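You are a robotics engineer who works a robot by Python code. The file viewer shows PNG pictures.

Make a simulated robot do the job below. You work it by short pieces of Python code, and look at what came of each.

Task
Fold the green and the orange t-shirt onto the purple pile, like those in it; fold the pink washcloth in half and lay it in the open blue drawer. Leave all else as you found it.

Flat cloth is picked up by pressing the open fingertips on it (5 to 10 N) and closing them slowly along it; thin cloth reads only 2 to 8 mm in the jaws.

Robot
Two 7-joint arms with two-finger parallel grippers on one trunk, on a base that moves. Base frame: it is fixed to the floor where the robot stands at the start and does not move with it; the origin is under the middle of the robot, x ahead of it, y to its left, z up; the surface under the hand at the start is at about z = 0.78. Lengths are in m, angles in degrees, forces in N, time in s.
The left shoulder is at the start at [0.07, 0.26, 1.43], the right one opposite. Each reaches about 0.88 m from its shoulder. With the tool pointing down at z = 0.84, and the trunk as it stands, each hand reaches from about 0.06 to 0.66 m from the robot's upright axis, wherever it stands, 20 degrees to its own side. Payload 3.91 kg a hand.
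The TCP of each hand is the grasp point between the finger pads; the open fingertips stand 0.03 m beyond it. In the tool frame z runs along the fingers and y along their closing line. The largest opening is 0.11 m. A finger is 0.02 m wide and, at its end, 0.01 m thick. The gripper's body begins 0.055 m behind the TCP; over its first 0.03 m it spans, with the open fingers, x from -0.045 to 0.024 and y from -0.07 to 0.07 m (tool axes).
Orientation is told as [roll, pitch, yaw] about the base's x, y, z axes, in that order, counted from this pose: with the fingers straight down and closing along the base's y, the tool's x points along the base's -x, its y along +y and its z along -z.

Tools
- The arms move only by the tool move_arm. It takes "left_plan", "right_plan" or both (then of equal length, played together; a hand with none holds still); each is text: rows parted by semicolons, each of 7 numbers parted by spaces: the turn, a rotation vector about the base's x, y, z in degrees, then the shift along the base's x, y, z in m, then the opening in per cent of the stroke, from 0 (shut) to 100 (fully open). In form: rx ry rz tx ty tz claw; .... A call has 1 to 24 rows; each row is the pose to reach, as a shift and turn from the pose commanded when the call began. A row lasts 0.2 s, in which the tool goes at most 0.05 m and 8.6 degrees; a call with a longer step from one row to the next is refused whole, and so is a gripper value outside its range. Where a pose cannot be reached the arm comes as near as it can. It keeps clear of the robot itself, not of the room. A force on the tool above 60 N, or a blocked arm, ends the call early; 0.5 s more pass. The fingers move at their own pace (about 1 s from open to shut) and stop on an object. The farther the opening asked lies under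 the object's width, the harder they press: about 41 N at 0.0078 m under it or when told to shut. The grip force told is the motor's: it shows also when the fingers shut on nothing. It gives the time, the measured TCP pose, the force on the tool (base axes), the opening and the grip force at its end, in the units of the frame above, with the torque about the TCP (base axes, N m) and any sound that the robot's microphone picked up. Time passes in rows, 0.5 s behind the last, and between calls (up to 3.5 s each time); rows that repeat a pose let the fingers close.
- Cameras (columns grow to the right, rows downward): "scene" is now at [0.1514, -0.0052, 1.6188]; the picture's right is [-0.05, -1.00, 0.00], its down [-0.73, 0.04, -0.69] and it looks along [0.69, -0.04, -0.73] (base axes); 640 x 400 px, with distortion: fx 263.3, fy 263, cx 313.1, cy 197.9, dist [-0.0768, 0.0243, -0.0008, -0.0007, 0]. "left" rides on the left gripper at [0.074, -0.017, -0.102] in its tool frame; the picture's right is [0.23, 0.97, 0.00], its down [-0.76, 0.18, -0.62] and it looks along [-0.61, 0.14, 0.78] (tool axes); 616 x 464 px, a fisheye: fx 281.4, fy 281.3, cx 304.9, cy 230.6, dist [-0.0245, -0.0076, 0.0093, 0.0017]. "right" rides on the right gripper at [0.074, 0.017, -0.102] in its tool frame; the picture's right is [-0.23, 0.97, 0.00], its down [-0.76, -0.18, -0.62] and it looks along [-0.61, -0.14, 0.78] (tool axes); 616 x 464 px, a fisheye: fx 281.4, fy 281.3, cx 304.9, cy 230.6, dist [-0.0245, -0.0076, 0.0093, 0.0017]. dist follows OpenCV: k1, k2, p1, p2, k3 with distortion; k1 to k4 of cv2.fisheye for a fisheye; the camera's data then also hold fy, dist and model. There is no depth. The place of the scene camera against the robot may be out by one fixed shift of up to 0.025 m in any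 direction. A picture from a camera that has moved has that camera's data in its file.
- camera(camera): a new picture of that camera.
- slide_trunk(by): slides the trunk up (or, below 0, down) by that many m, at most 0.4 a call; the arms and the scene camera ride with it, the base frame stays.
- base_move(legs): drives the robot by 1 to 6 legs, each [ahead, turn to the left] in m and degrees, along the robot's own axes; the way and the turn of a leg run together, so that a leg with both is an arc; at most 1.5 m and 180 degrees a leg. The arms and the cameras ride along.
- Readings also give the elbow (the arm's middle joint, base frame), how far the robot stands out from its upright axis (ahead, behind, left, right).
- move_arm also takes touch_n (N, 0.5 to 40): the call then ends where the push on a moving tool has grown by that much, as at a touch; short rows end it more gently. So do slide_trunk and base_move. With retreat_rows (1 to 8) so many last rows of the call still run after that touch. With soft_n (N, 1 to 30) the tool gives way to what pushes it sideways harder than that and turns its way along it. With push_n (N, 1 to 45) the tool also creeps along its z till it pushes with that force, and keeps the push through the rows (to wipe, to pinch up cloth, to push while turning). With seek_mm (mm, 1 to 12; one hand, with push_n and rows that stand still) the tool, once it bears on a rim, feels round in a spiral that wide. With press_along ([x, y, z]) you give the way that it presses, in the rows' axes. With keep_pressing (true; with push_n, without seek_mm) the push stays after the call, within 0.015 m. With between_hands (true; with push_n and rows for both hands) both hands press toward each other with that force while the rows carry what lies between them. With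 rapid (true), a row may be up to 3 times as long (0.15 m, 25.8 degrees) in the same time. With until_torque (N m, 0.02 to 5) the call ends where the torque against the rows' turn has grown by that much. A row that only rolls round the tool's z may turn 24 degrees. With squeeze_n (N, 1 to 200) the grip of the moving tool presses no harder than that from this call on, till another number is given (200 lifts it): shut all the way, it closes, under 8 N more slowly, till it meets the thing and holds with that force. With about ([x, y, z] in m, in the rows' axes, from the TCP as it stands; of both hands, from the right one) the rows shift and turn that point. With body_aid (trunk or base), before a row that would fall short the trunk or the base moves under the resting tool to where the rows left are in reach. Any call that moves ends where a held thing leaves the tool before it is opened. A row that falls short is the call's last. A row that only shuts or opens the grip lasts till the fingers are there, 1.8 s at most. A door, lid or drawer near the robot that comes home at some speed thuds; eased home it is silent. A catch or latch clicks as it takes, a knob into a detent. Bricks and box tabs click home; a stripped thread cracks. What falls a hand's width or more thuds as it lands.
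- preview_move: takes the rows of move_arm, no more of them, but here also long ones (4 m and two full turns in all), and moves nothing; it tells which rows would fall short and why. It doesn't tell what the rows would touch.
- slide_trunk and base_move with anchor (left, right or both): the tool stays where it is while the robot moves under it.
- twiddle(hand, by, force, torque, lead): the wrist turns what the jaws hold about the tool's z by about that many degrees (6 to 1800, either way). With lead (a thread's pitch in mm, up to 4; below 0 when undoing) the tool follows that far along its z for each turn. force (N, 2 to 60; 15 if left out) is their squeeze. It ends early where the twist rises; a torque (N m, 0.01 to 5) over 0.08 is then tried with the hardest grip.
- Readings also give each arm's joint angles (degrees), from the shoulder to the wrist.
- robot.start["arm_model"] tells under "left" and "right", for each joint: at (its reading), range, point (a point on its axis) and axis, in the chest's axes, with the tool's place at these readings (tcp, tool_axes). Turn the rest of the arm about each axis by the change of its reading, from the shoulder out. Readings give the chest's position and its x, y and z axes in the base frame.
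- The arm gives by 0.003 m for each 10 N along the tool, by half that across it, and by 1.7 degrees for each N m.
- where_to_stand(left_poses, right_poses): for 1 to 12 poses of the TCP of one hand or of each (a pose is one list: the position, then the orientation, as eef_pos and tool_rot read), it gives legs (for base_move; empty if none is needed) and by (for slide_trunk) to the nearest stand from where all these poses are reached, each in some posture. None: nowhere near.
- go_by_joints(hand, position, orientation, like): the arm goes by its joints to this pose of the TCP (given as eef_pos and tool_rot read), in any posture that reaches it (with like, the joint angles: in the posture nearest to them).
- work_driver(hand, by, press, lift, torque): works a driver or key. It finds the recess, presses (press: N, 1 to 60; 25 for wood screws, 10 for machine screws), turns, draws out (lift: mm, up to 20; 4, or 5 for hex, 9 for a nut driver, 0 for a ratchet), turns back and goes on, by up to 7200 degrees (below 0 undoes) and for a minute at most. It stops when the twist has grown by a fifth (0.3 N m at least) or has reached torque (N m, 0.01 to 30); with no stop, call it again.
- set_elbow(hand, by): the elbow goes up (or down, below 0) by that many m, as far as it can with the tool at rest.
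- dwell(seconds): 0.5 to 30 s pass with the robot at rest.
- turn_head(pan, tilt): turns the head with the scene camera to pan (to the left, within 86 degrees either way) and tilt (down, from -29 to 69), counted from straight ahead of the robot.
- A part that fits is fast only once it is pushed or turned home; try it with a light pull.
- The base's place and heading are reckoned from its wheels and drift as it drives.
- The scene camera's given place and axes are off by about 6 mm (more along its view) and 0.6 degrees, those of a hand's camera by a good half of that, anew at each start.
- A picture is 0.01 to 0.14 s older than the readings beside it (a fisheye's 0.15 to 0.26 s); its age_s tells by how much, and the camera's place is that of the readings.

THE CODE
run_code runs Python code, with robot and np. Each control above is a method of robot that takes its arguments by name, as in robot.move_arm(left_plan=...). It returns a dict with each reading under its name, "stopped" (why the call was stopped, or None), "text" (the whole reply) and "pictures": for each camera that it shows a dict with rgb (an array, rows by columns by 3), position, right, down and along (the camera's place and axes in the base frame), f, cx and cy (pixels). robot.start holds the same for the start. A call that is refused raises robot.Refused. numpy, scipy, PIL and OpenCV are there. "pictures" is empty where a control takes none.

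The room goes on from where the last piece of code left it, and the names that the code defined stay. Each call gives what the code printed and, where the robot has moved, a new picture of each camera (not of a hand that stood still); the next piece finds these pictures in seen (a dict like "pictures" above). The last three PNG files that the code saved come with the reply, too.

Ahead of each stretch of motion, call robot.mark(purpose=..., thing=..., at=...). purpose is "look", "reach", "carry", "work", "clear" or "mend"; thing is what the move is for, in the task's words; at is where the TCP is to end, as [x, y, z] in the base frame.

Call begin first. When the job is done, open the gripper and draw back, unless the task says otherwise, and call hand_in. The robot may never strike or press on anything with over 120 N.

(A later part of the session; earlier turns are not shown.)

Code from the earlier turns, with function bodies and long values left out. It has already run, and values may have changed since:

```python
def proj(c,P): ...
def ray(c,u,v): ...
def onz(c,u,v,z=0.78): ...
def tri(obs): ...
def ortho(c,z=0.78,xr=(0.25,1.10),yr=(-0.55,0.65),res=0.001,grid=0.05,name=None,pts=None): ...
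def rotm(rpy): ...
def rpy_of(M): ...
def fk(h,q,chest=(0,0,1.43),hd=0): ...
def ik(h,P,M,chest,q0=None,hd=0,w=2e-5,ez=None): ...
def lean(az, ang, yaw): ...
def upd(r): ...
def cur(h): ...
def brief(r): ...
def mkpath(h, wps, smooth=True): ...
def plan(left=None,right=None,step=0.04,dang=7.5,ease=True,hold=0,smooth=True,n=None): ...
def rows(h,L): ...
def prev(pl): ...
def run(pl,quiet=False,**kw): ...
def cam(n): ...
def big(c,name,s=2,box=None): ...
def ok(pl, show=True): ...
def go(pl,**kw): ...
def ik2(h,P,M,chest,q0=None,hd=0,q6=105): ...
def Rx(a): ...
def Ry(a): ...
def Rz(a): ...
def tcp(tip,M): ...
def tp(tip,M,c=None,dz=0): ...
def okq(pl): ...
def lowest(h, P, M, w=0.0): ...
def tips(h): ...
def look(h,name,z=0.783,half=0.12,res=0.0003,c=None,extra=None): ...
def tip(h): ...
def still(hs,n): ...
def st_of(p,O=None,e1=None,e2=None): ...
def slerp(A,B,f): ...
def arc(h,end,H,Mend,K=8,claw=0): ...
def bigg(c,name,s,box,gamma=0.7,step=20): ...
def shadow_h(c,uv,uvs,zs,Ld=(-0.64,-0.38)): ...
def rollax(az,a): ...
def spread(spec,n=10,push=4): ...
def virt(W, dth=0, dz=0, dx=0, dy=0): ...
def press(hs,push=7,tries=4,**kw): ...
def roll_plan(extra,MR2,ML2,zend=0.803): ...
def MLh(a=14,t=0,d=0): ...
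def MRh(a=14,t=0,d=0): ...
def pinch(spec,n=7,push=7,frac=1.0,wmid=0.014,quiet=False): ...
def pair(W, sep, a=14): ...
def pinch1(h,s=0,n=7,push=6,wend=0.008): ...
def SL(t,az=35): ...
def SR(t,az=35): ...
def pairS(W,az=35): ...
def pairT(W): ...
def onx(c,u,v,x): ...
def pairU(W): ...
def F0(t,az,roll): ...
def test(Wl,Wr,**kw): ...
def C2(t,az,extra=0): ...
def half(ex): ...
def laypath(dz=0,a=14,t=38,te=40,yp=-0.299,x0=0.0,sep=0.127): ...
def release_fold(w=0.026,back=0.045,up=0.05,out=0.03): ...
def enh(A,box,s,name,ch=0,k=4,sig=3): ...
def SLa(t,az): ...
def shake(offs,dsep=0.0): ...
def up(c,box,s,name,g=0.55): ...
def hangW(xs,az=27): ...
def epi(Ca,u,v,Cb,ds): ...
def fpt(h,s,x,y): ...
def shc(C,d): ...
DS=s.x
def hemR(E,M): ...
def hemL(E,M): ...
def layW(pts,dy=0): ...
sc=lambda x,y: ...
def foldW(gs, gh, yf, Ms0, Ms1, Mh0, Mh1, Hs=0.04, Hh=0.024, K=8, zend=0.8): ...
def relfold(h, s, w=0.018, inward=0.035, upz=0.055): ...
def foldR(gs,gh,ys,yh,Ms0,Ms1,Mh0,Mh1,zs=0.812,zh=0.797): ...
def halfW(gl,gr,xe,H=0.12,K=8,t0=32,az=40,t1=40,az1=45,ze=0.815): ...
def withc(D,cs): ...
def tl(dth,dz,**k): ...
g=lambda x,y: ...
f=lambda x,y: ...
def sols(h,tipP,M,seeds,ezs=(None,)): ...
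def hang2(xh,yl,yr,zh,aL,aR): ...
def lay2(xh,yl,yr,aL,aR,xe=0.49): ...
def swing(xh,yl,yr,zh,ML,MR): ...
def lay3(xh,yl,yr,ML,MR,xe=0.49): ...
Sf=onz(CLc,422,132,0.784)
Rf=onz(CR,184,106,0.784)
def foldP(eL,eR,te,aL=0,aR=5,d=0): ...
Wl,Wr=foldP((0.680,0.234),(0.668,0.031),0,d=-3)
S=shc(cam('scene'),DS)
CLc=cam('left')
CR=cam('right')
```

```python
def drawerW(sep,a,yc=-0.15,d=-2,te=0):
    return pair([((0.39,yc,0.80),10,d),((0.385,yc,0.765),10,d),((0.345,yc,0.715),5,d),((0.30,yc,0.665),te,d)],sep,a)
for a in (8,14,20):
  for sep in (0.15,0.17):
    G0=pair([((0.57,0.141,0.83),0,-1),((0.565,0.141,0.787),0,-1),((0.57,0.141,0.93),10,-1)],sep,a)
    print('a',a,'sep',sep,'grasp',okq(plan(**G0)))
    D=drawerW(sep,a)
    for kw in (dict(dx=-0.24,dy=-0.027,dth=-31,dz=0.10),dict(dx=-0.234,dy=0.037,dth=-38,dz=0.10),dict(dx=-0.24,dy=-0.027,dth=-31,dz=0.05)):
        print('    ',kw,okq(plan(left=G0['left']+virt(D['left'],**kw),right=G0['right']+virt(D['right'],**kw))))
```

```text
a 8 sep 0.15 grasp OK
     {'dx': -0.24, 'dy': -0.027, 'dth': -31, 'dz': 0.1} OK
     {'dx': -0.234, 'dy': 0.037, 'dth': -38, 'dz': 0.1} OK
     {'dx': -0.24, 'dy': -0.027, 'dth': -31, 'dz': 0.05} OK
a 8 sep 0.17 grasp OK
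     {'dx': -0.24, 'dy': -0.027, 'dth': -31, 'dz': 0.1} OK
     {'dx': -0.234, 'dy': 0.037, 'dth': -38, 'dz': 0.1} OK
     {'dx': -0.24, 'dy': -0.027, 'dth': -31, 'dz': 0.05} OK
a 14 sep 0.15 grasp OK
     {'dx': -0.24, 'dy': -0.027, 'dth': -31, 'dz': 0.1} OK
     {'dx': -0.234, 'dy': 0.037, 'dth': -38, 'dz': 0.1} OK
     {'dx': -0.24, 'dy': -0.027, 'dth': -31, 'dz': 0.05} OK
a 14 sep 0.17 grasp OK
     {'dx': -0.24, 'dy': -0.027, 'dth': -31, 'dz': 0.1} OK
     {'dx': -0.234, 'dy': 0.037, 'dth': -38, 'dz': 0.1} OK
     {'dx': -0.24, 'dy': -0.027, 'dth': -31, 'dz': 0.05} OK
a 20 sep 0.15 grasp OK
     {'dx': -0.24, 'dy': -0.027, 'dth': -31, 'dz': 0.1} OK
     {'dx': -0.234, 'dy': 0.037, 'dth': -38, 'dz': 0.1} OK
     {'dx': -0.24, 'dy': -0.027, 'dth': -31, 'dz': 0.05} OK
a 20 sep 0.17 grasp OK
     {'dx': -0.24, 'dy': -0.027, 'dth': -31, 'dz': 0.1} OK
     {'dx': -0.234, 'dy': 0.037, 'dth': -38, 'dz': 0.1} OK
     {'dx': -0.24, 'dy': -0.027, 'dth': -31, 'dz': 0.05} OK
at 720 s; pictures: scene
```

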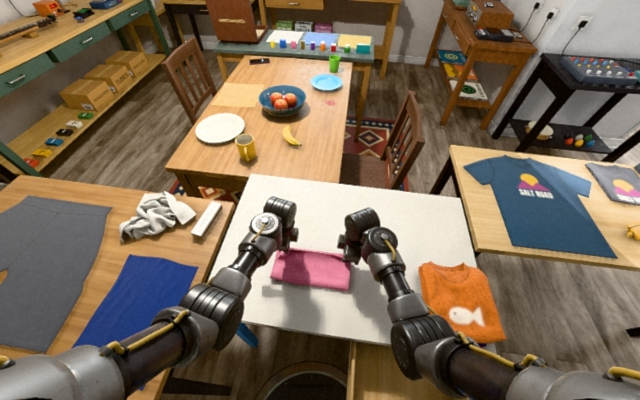

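```python
l0,r0=tip('left'),tip('right'); Ml,Mr=cur('left')[1],cur('right')[1]
dl=np.array([0.011,0.005,0.0]); dr=np.array([0.006,0,0.0])
pl={'left':[tp(l0+dl*0.5,Ml,0),tp(l0+dl,Ml,0),tp(l0+dl,Ml,0),tp(l0+dl+[0.005,0,0],Ml,14),tp(l0+dl+[0.007,0,0],Ml,14),tp(l0+dl+[0.008,0,0.003],Ml,14),tp(l0+dl+[0.008,0,0.015],Ml,16)],
    'right':[tp(r0+dr*0.5,Mr,0),tp(r0+dr,Mr,0),tp(r0+dr,Mr,0),tp(r0+dr+[0.005,0,0],Mr,14),tp(r0+dr+[0.007,0,0],Mr,14),tp(r0+dr+[0.008,0,0.003],Mr,14),tp(r0+dr+[0.008,0,0.015],Mr,16)]}
robot.mark(purpose='clear',thing='pink washcloth: let the folded edge go',at=list(pl['right'][-1][0]))
r=go(pl,quiet=True); print(r['stopped'],r['left_grip_width'],r['right_grip_width'])
H=withc(pair([((0.675,0.138,0.84),0,-2),((0.61,0.141,0.845),0,-1),((0.568,0.141,0.825),0,-1)],0.16,8),[22,36,44])
H['left'][0]=tp((0.685,0.235,0.84),MLh(3,0,-2),22); H['right'][0]=tp((0.672,0.038,0.84),MRh(6,0,-2),22)
robot.mark(purpose='reach',thing='folded pink washcloth, its fold',at=list(H['right'][-1][0]))
r=go(plan(**H,step=0.03))
CLc=cam('left'); CR=cam('right')
ortho(CLc,z=0.788,xr=(0.52,0.74),yr=(0.12,0.32),res=0.0003,grid=0.02,name='a.png',pts=tips('left'))
ortho(CR,z=0.788,xr=(0.52,0.74),yr=(-0.04,0.16),res=0.0003,grid=0.02,name='b.png',pts=tips('right'))
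S=shc(cam('scene'),DS); ortho(S,z=0.788,xr=(0.48,0.76),yr=(-0.06,0.34),res=0.0004,grid=0.05,name='c.png')
```

```text
None 0.0179 0.0185
preview(7 rows): right hand would fall short: row 4, 5, 6, 7 (row 4: the arm would meet the robot's body; short by 0.026 m and 1.0 degrees; another posture of the arm reaches the last pose; with body_aid the robot looks for a place from which the rows are in reach)
Traceback (most recent call last):
  File "code291", line 10, in <module>
    r=go(plan(**H,step=0.03))
  File "code8", line 11, in go
    if not ok(pl,False): raise RuntimeError('preview short')
                         ^^^^^^^^^^^^^^^^^^^^^^^^^^^^^^^^^^^
RuntimeError: preview short
at 722 s; pictures: scene, right, left
```

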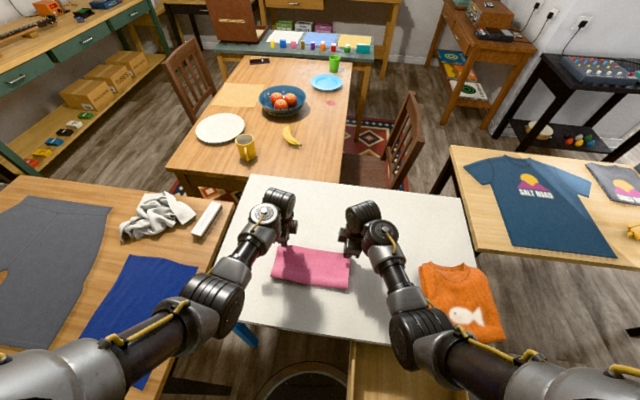

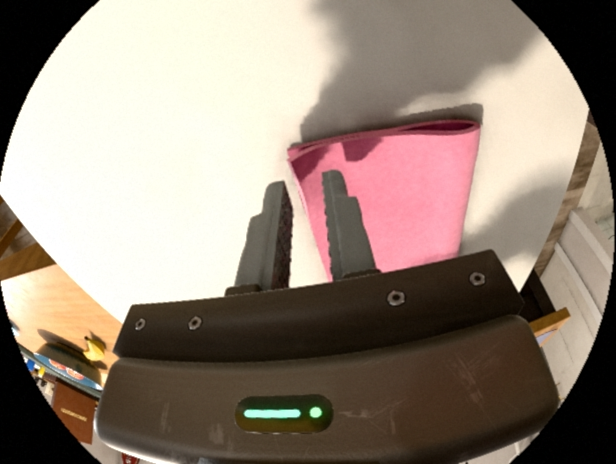

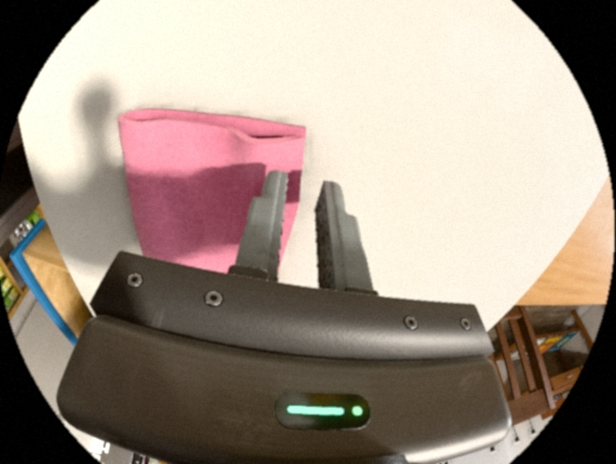

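```python
CLc=cam('left'); CR=cam('right')
ortho(CLc,z=0.788,xr=(0.53,0.73),yr=(0.17,0.31),res=0.00025,grid=0.02,name='a.png',pts=tips('left'))
ortho(CR,z=0.788,xr=(0.53,0.73),yr=(-0.03,0.11),res=0.00025,grid=0.02,name='b.png',pts=tips('right'))
def toFold(a,sep,yc=0.141,t1=8):
    H=withc(pair([((0.67,yc,0.84),t1*0.5,-2),((0.61,yc,0.845),t1,-1),((0.568,yc,0.82),0,-1),((0.568,yc,0.787),0,-1)],sep,a),[22,36,44,44])
    H['left'][0]=tp((0.68,0.235,0.84),MLh(a*0.4,t1*0.5,-2),22); H['right'][0]=tp((0.667,0.036,0.84),MRh(5+(a-5)*0.4,t1*0.5,-2),22)
    return H
for a in(8,14,20):
    for sep in(0.16,0.18):
        for t1 in(0,10):
            print(a,sep,t1,okq(plan(**toFold(a,sep,t1=t1),step=0.03)))
```

```text
8 0.16 0 left rows 4-6/8 the arm would meet the robot's body; short by 0.01 m and 1.0 degrees; another posture of t | right rows 4-7/8 the arm would meet the robot's body; short by 0.025 m and 1.0 degrees; another posture of 
8 0.16 10 left rows 7-8/8 the arm would meet the robot's body; short by 0.022 m and 1.0 degrees; another posture of 
8 0.18 0 left rows 4-6/8 the arm would meet the robot's body; short by 0.01 m and 1.0 degrees; another posture of t | right rows 3-6/8 the arm would meet the robot's body; short by 0.021 m and 1.0 degrees; another posture of 
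8 0.18 10 left rows 7-8/8 the arm would meet the robot's body; short by 0.023 m and 1.0 degrees; another posture of 
14 0.16 0 left rows 4-6/8 the arm would meet the robot's body; short by 0.01 m and 1.0 degrees; another posture of t | right rows 3-6/8 the arm would meet the robot's body; short by 0.022 m and 2.0 degrees; another posture of 
14 0.16 10 OK
14 0.18 0 left rows 4-7/8 the arm would meet the robot's body; short by 0.01 m and 1.0 degrees; another posture of t | right rows 3-7/8 the arm would meet the robot's body; short by 0.021 m and 2.0 degrees; another posture of 
14 0.18 10 OK
20 0.16 0 left rows 4-7/8 the arm would meet the robot's body; short by 0.028 m and 4.0 degrees; another posture of  | right rows 3-6/8 the arm would meet the robot's body; short by 0.017 m and 3.0 degrees; another posture of 
20 0.16 10 OK
20 0.18 0 left rows 4-7/8 the arm would meet the robot's body; short by 0.029 m and 5.0 degrees; another posture of  | right rows 3-6/8 the arm would meet the robot's body; short by 0.016 m and 3.0 degrees; another posture of 
20 0.18 10 OK
at 722 s; pictures: scene, a.png, b.png
```

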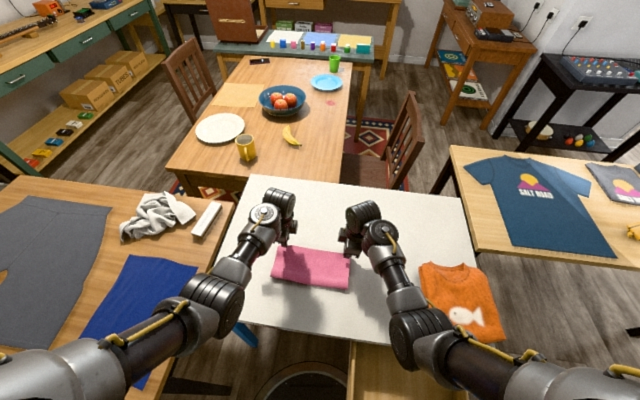

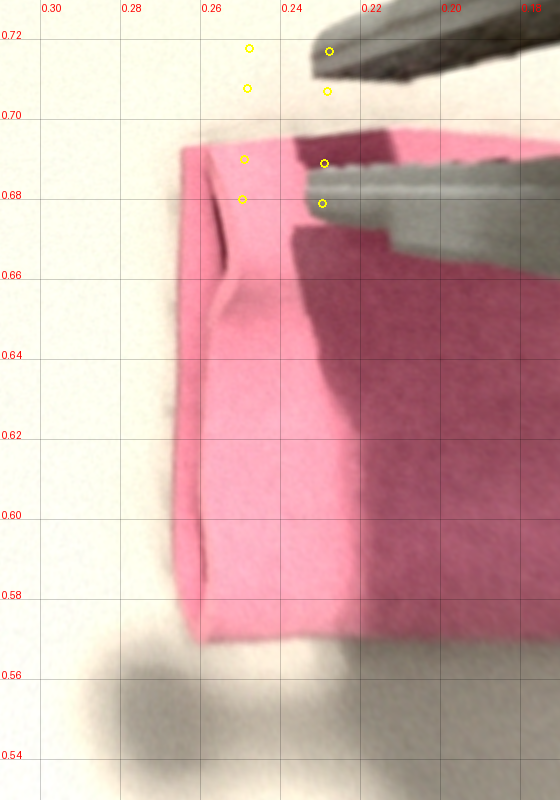

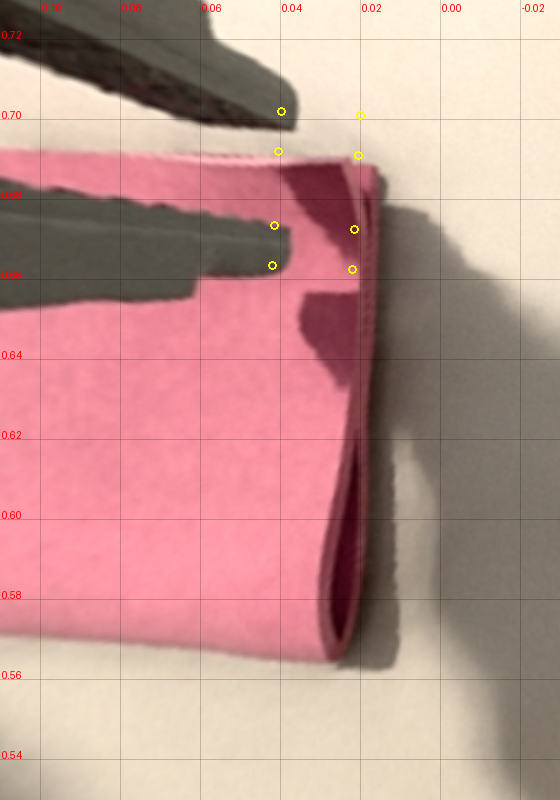

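```python
H=toFold(14,0.16,yc=0.142,t1=10)
for h in H: 
    p,M,c=H[h][-1]; H[h][-1]=(p+[0,0,0.006],M,c)
robot.mark(purpose='reach',thing='folded pink washcloth, its fold',at=list(H['right'][-1][0]))
r=go(plan(**H,step=0.03))
CLc=look('left','a.png',z=0.788,half=0.07,res=0.00025); CR=look('right','b.png',z=0.788,half=0.07,res=0.00025)
print(cur('left')[1][:,1],cur('right')[1][:,1])
```

```text
t 729.6 stopped: None
  left [0.5701, 0.2289, 0.8233] [0.2, -13.9, -91.1] F [0.1, 0.4, -0.2] w 0.0478 gf 0.1 q [40.5, 18.3, -69.0, 74.8, -66.1, -32.5, 28.1] el [0.418, 0.469, 1.126]
  right [0.5659, 0.0548, 0.8224] [-0.2, -13.7, 88.9] F [-0.1, -0.3, -0.4] w 0.0486 gf 0.0 q [37.1, 18.6, -69.7, 81.7, -63.1, -39.4, 45.5] el [0.48, -0.233, 1.112]
  > left joints allow a turn about the tool's z of: [240.0, -200.0]
  > right joints allow a turn about the tool's z of: [190.0, -260.0]
  chest [0.1414, 0.0845, 1.3991] base [0.1447, 0.0825, 6.5]
[ 1.    -0.018  0.003] [-1.     0.02  -0.003]
at 730 s; pictures: scene, right, left, a.png, b.png
```

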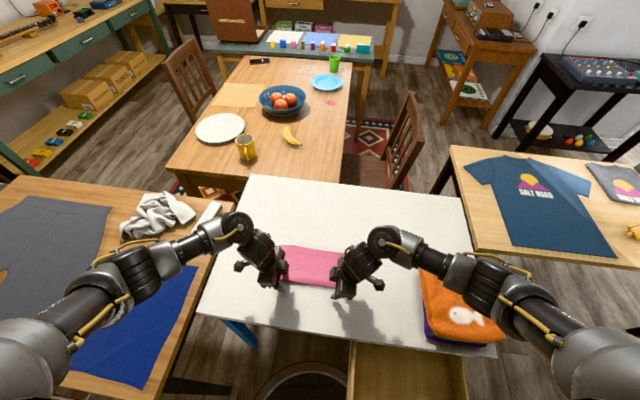

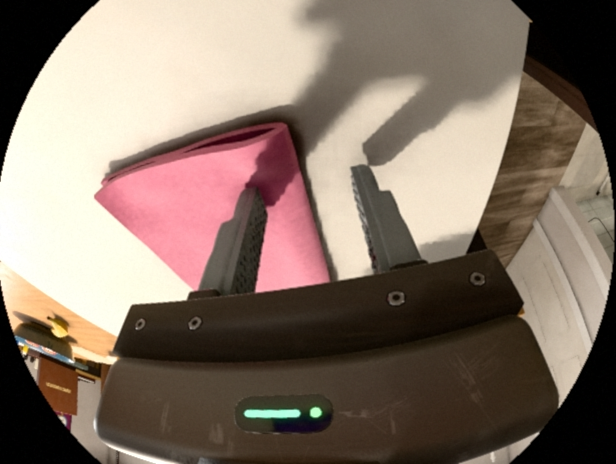

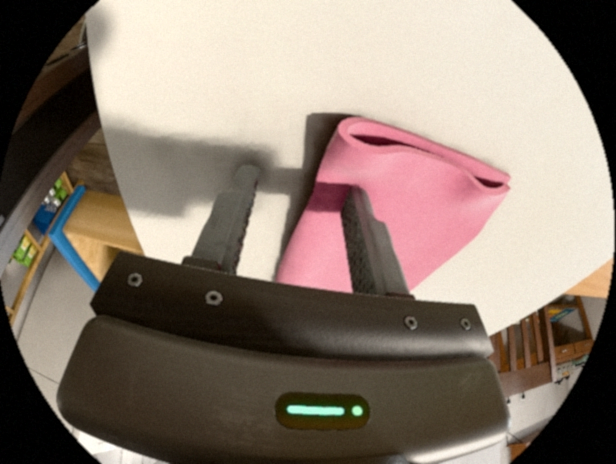

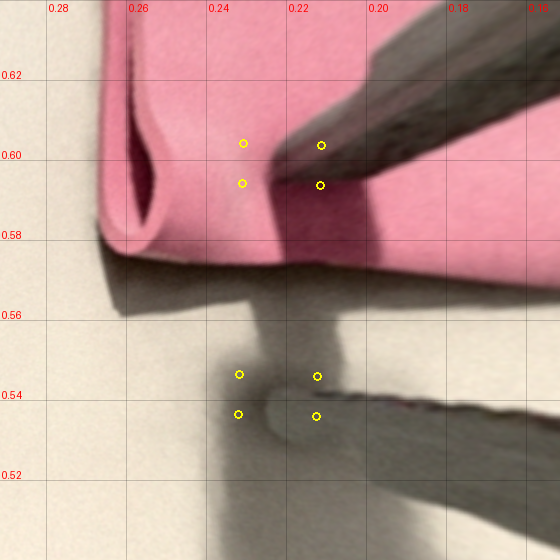

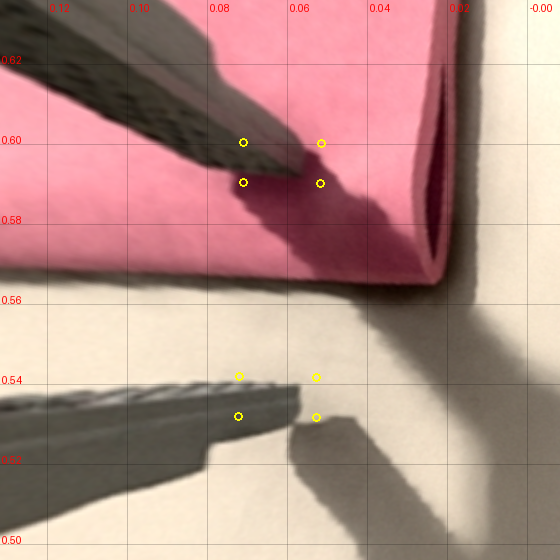

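```python
Wl=[tp((0.571,0.222,0.788),MLh(14,4,-1),44)]; Wr=[tp((0.566,0.062,0.788),MRh(14,4,-1),44)]
robot.mark(purpose='reach',thing='folded pink washcloth, its fold',at=list(Wr[-1][0]))
r=go(plan(left=Wl,right=Wr,step=0.01),quiet=True)
r=press(['left','right'],push=5.5)
r=pinch({'left':1,'right':-1},push=5.5)
CLc=cam('left'); CR=cam('right'); up(CLc,(220,80,520,300),3.3,'a.png',0.8); up(CR,(90,80,390,300),3.3,'b.png',0.8)
print(tip('left'),tip('right'))
```

```text
press 1 [(array([0.571, 0.222, 0.786]), [-0.7, 0.6, 3.6]), (array([0.567, 0.062, 0.786]), [-0.4, -0.8, 4.9])]
t 733.8 stopped: stopped in row 7 (right hand): the held thing left the tool; the commanded pose is now the measured one
  left [0.5851, 0.2286, 0.8165] [4.0, -14.2, -92.0] F [-1.8, 0.2, 2.9] w 0.014 gf 0.1 q [40.0, 18.6, -69.6, 73.7, -60.4, -33.3, 23.5] el [0.415, 0.471, 1.124]
  right [0.5807, 0.0561, 0.8166] [-3.7, -14.2, 90.0] F [-0.9, -0.1, 2.4] w 0.0138 gf 2.5 q [37.0, 18.8, -70.5, 80.5, -57.7, -40.5, 40.7] el [0.479, -0.235, 1.111]
  > left joints allow a turn about the tool's z of: [240.0, -220.0]
  > right joints allow a turn about the tool's z of: [220.0, -260.0]
  > stopped in row 7 (right hand): the held thing left the tool; the commanded pose is now the measured one
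  chest [0.1412, 0.0844, 1.3989] base [0.1446, 0.0825, 6.5]
[0.587 0.221 0.787] [0.583 0.063 0.788]
at 734 s; pictures: scene, right, left, a.png, b.png
```

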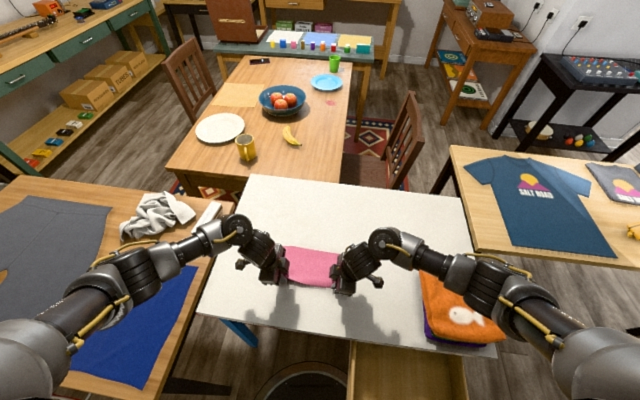

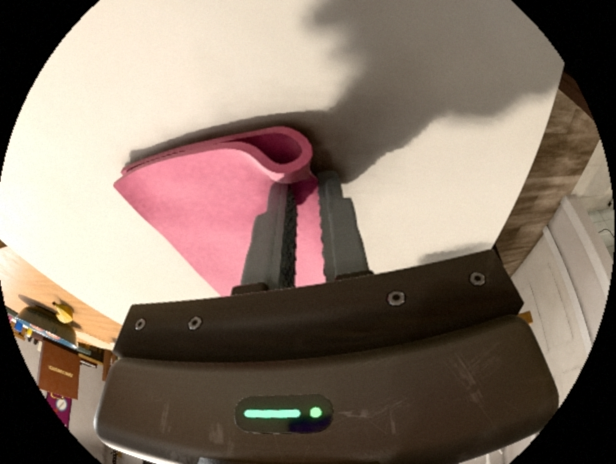

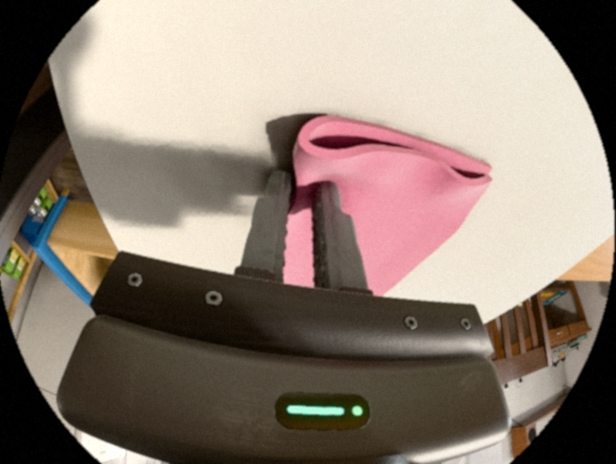

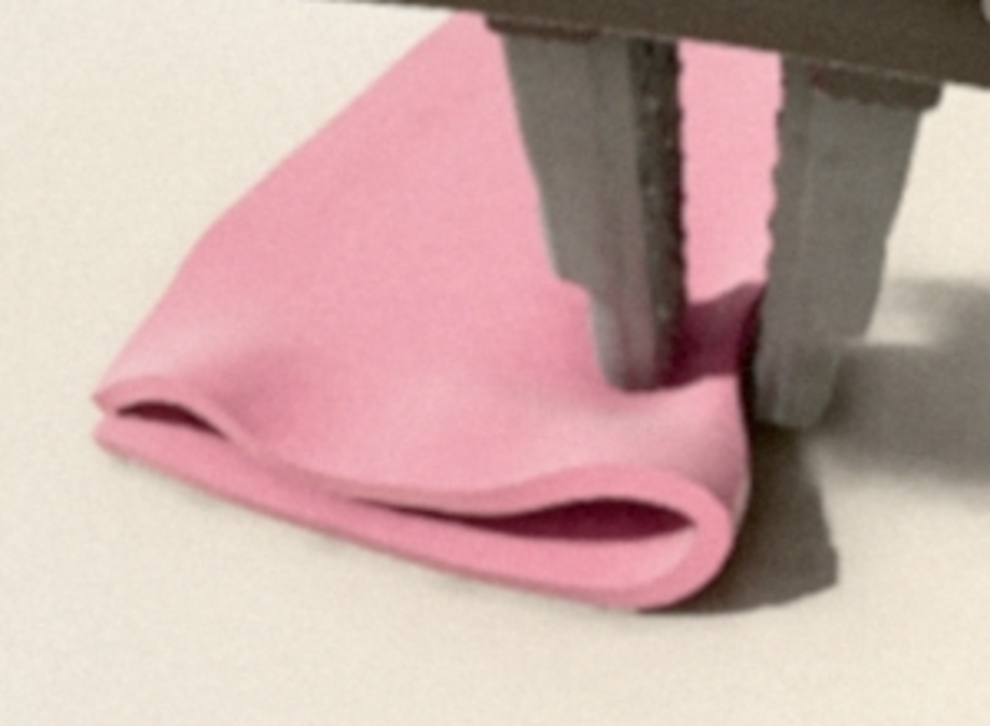

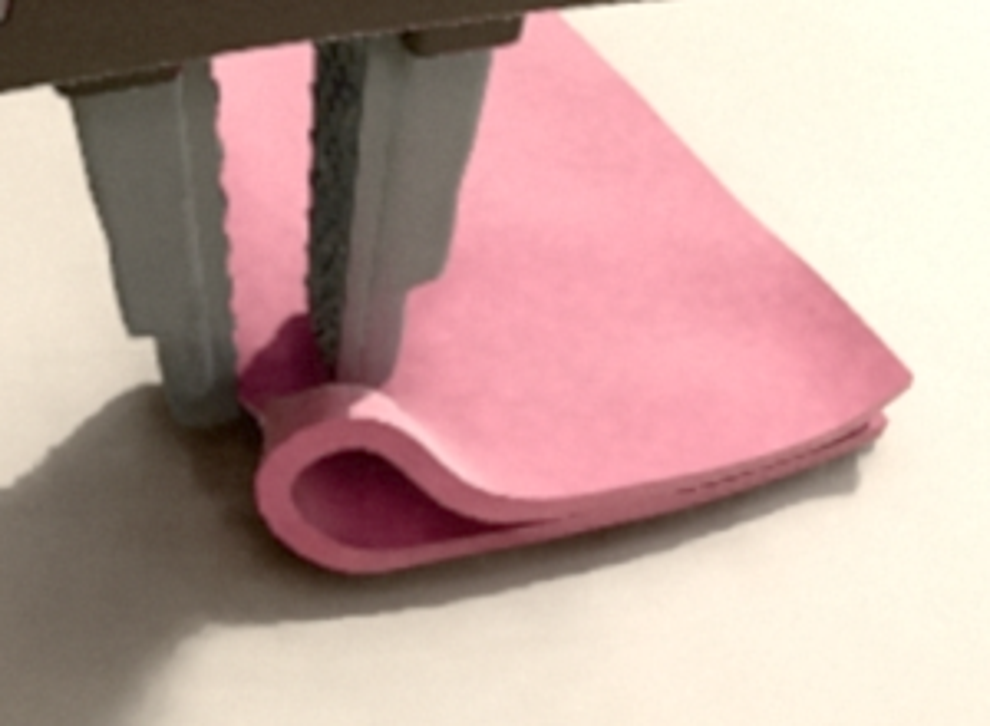

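```python
r=run({h:[(cur(h)[0]+[0.002,0,-0.0012],cur(h)[1],0)]*2 for h in('left','right')})
CLc=cam('left'); CR=cam('right'); up(CLc,(220,80,520,300),3.3,'a.png',0.8); up(CR,(90,80,390,300),3.3,'b.png',0.8)
```

```text
t 734.2 stopped: None
  left [0.5871, 0.2284, 0.8163] [4.1, -14.2, -92.1] F [-1.3, -0.6, 5.2] w 0.0039 gf 40.6 q [40.1, 18.4, -69.6, 73.2, -60.1, -33.0, 23.0] el [0.416, 0.47, 1.125]
  right [0.5826, 0.0565, 0.8163] [-3.9, -14.4, 90.0] F [-0.2, 0.4, 6.2] w 0.0029 gf 41.1 q [37.0, 18.8, -70.5, 80.2, -57.3, -40.2, 40.2] el [0.479, -0.234, 1.112]
  > left joints allow a turn about the tool's z of: [240.0, -220.0]
  > right joints allow a turn about the tool's z of: [220.0, -260.0]
  chest [0.1409, 0.0843, 1.3992] base [0.1447, 0.0825, 6.5]
at 734 s; pictures: scene, right, left, a.png, b.png
```

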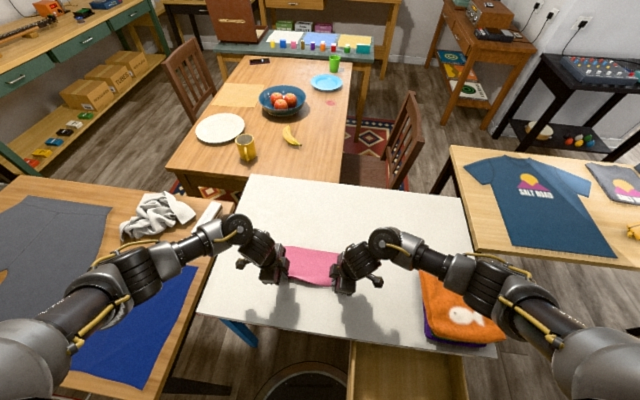

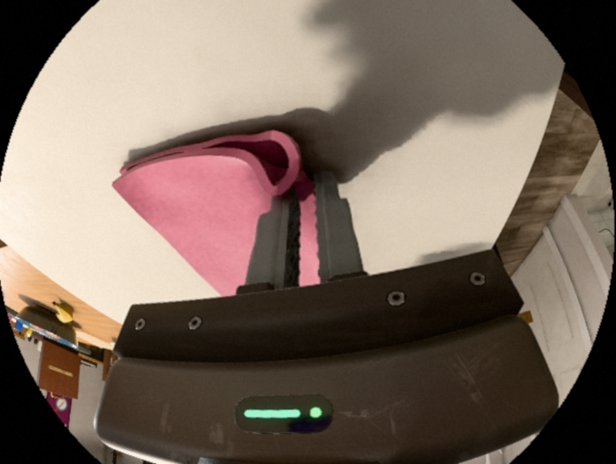

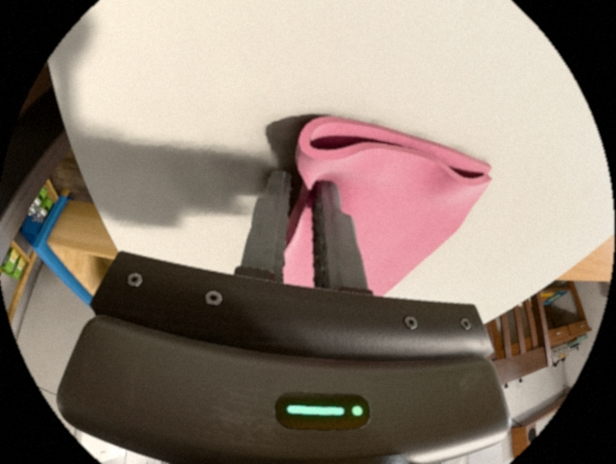

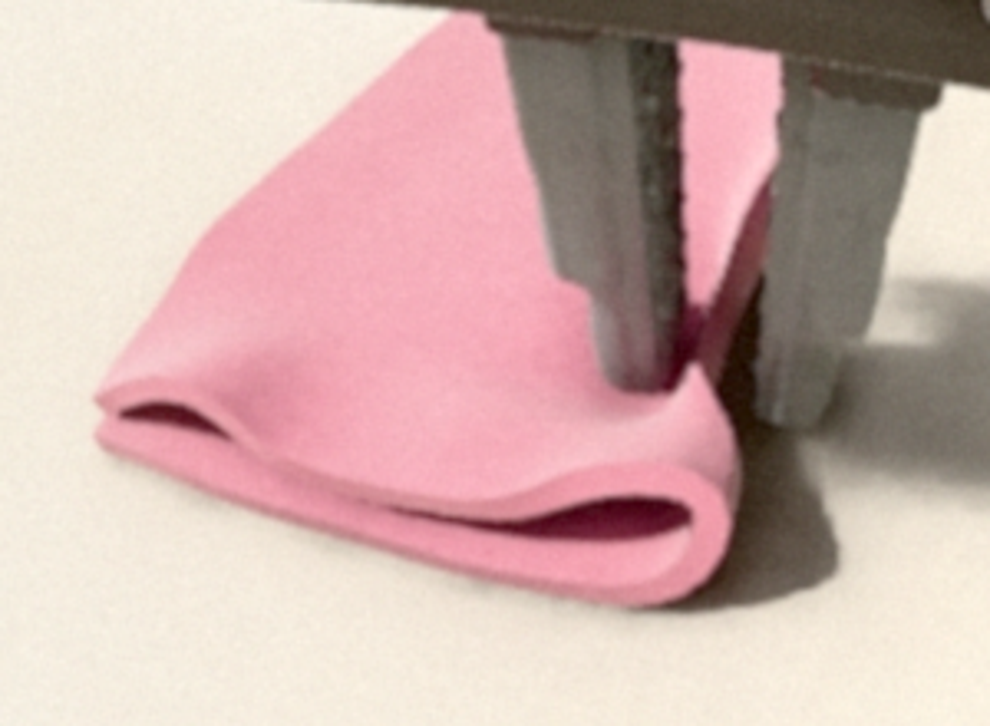

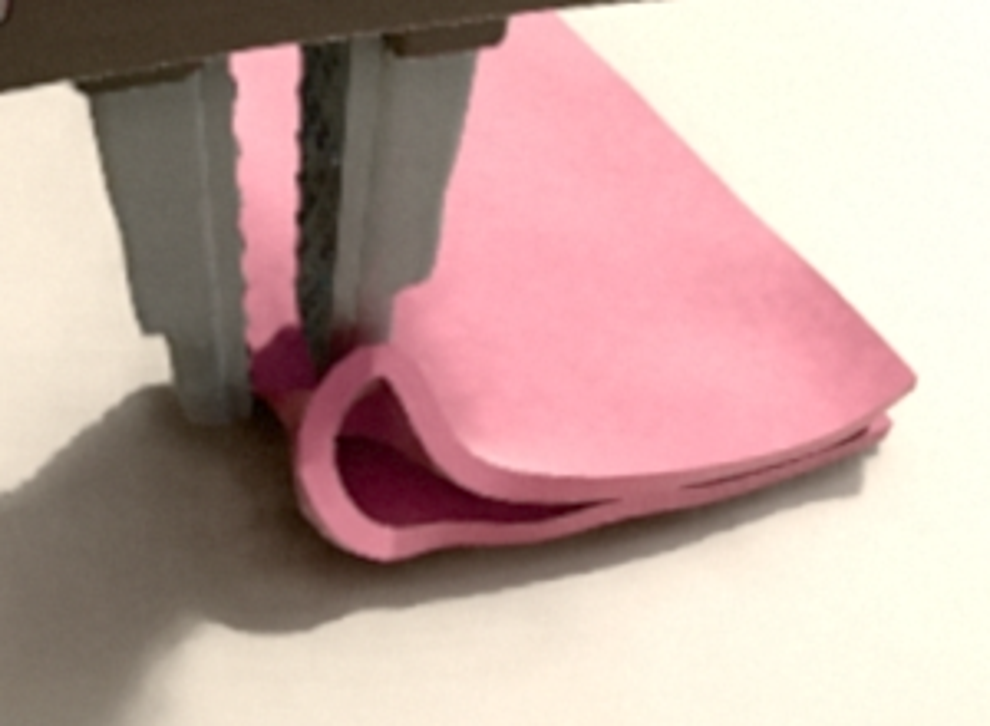

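```python
U=withc(pair([((0.59,0.142,0.82),4,-1),((0.605,0.142,0.88),7,-1),((0.62,0.142,0.94),10,-1)],0.16,14),[0,0,0])
D=drawerW(0.16,14)
for kw in (dict(dx=-0.234,dy=0.04,dth=-32,dz=0.10),dict(dx=-0.234,dy=0.04,dth=-32,dz=0.0),dict(dx=-0.233,dy=0.048,dth=-36,dz=0.05),dict(dx=-0.233,dy=0.048,dth=-36,dz=0.0)):
    print(kw,okq(plan(left=U['left']+virt(D['left'],**kw),right=U['right']+virt(D['right'],**kw))))
robot.mark(purpose='carry',thing='folded pink washcloth to the blue drawer',at=list(U['right'][-1][0]))
r=go(plan(**U,step=0.025))
S=shc(cam('scene'),DS); big(S,'a.png',5,(220,180,420,330))
```

```text
{'dx': -0.234, 'dy': 0.04, 'dth': -32, 'dz': 0.1} OK
{'dx': -0.234, 'dy': 0.04, 'dth': -32, 'dz': 0.0} right rows 14-15/15 joint 3 at its end (1 is at the shoulder
{'dx': -0.233, 'dy': 0.048, 'dth': -36, 'dz': 0.05} OK
{'dx': -0.233, 'dy': 0.048, 'dth': -36, 'dz': 0.0} right rows 13-15/15 joint 3 at its end (1 is at the shoulder
t 736.2 stopped: None
  left [0.617, 0.2291, 0.9663] [10.1, -14.1, -93.2] F [-0.4, -3.4, -0.9] w 0.0039 gf 41.0 q [58.3, 23.8, -77.0, 96.8, -72.9, -29.3, 52.4] el [0.475, 0.509, 1.217]
  right [0.6142, 0.0541, 0.9668] [-10.1, -13.9, 91.3] F [-0.2, 3.3, -0.5] w 0.0026 gf 41.1 q [57.2, 22.2, -78.2, 102.7, -76.8, -37.1, 74.8] el [0.559, -0.246, 1.209]
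  > left joints allow a turn about the tool's z of: [250.0, -120.0]
  > right joints allow a turn about the tool's z of: [100.0, -260.0]
  chest [0.142, 0.0845, 1.3995] base [0.1446, 0.0825, 6.5]
at 736 s; pictures: scene, right, left, a.png
```

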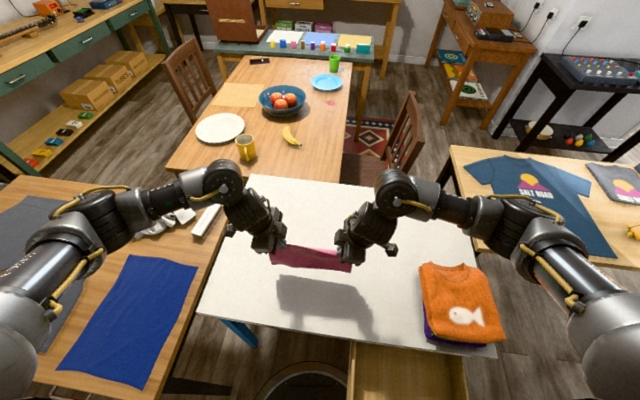

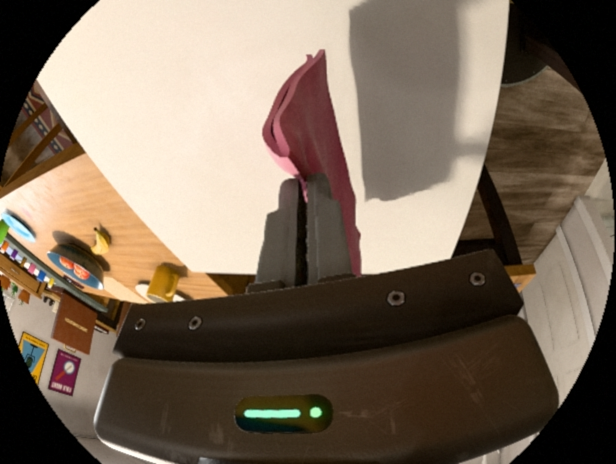

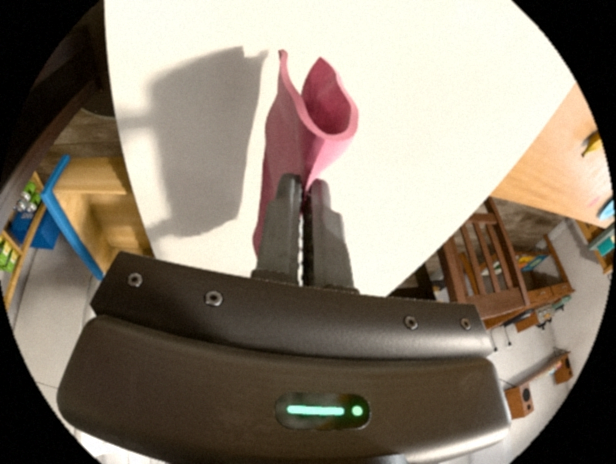

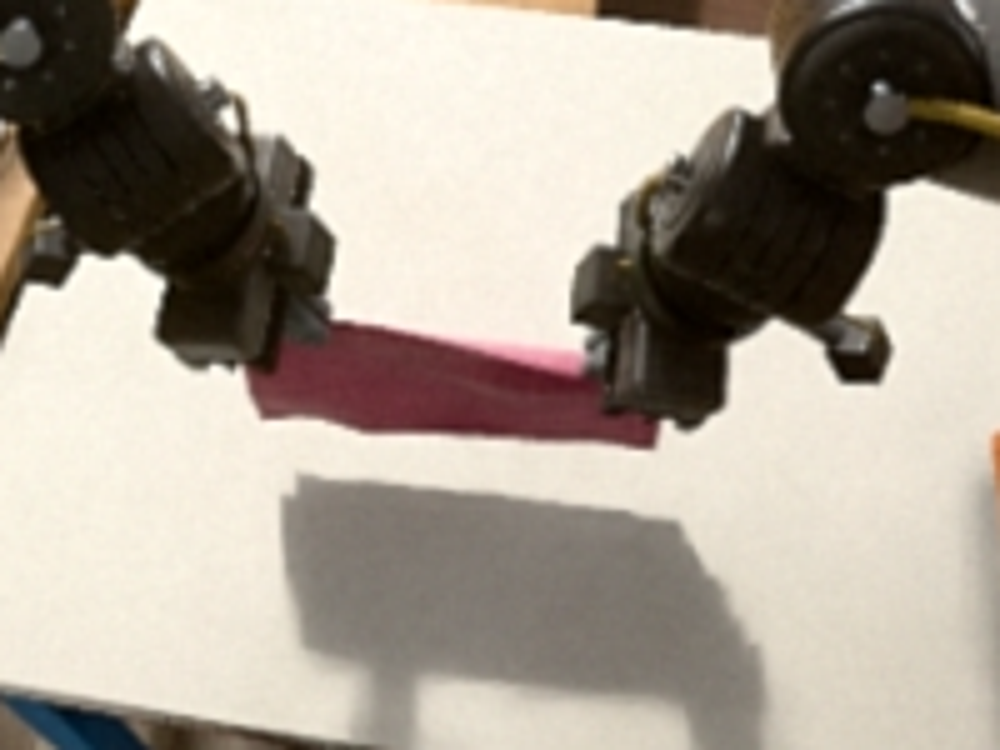

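```python
robot.mark(purpose='carry',thing='folded pink washcloth to the blue drawer',at=[0.34,-0.23,0.96])
r=go({'left':[(cur('left')[0]+[0,-0.002,0],cur('left')[1],0)],'right':[(cur('right')[0]+[0,0.002,0],cur('right')[1],0)]},quiet=True)
print(r['left_ft_force'],r['right_ft_force'])
r=upd(robot.base_move(legs=[[-0.24,-34]])); brief(r)
S=shc(cam('scene'),DS); big(S,'a.png',2)
print(tip('left'),tip('right'))
```

```text
[-0.2, -1.1, -0.6] [0.0, 1.2, -0.3]
t 739.8 stopped: None
  left [0.3839, -0.0252, 0.9662] [10.2, -13.7, -127.8] F [-0.5, -0.3, -0.1] w 0.0039 gf 41.0 q [59.7, 23.6, -79.1, 97.1, -72.1, -28.9, 53.5] el [0.429, 0.285, 1.222]
  right [0.2843, -0.1648, 0.9659] [-10.0, -13.7, 56.9] F [0.5, 0.7, -0.8] w 0.0026 gf 41.1 q [58.6, 22.0, -80.3, 102.6, -75.8, -36.4, 75.5] el [0.071, -0.383, 1.214]
  chest [-0.0885, 0.126, 1.3984] base [-0.0881, 0.1285, -28.0]
[ 0.384 -0.034  0.938] [ 0.292 -0.162  0.937]
at 740 s; pictures: scene, right, left, a.png
```

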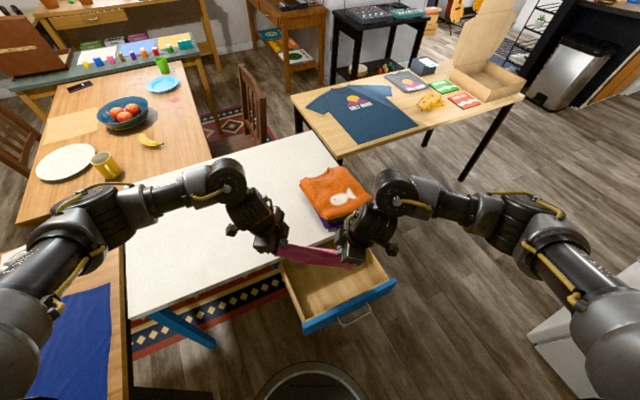

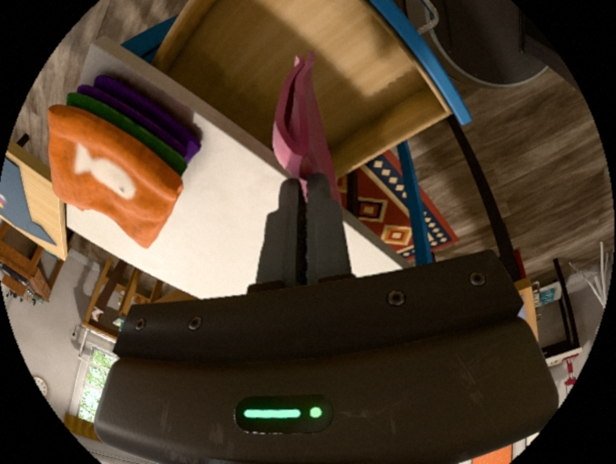

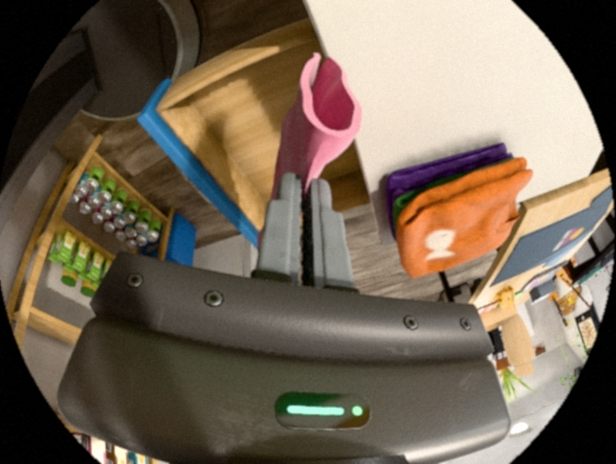

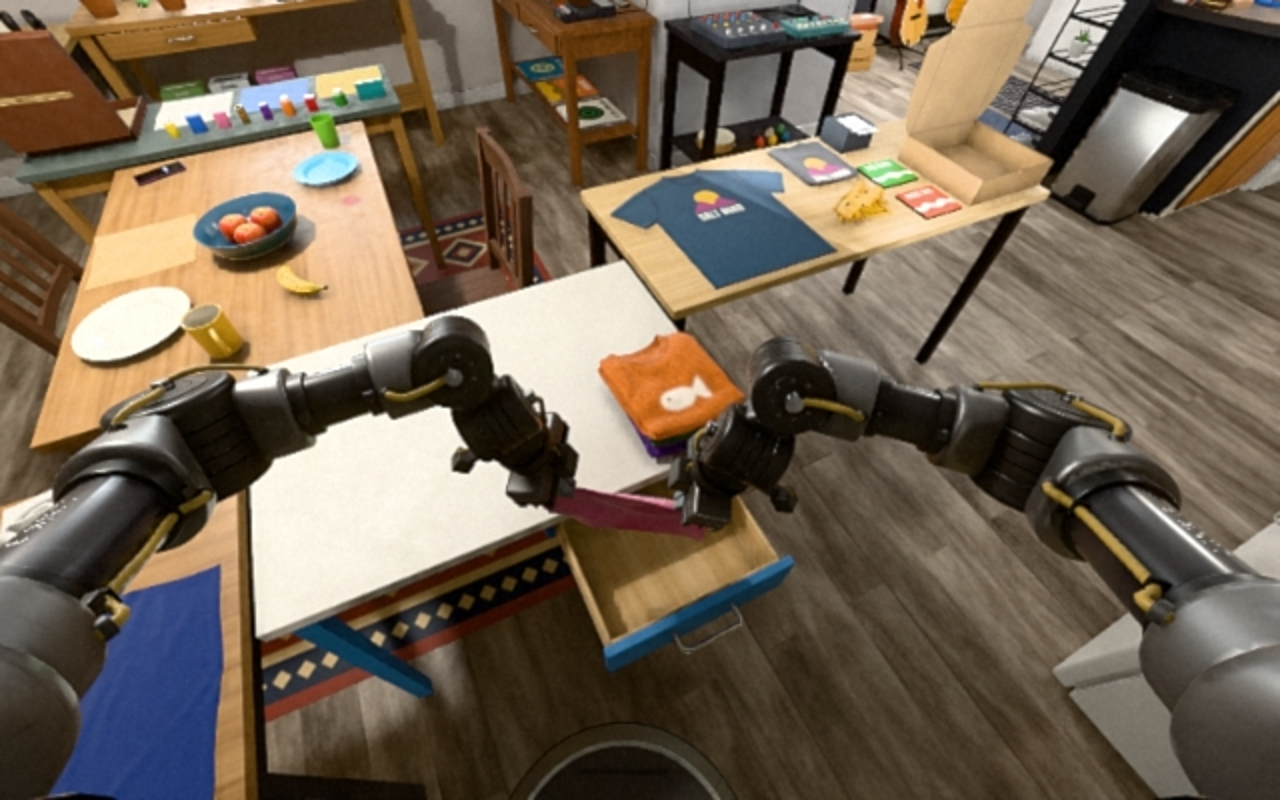

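```python
S=shc(cam('scene'),DS); CLc=cam('left'); CR=cam('right')
bigg(S,'a.png',7,(265,230,410,345),0.7,10); bigg(CLc,'b.png',4.2,(125,10,395,260),0.6,20); bigg(CR,'c.png',3.4,(130,0,490,220),0.55,20)
```

```text
at 744 s; pictures: a.png, b.png, c.png
```

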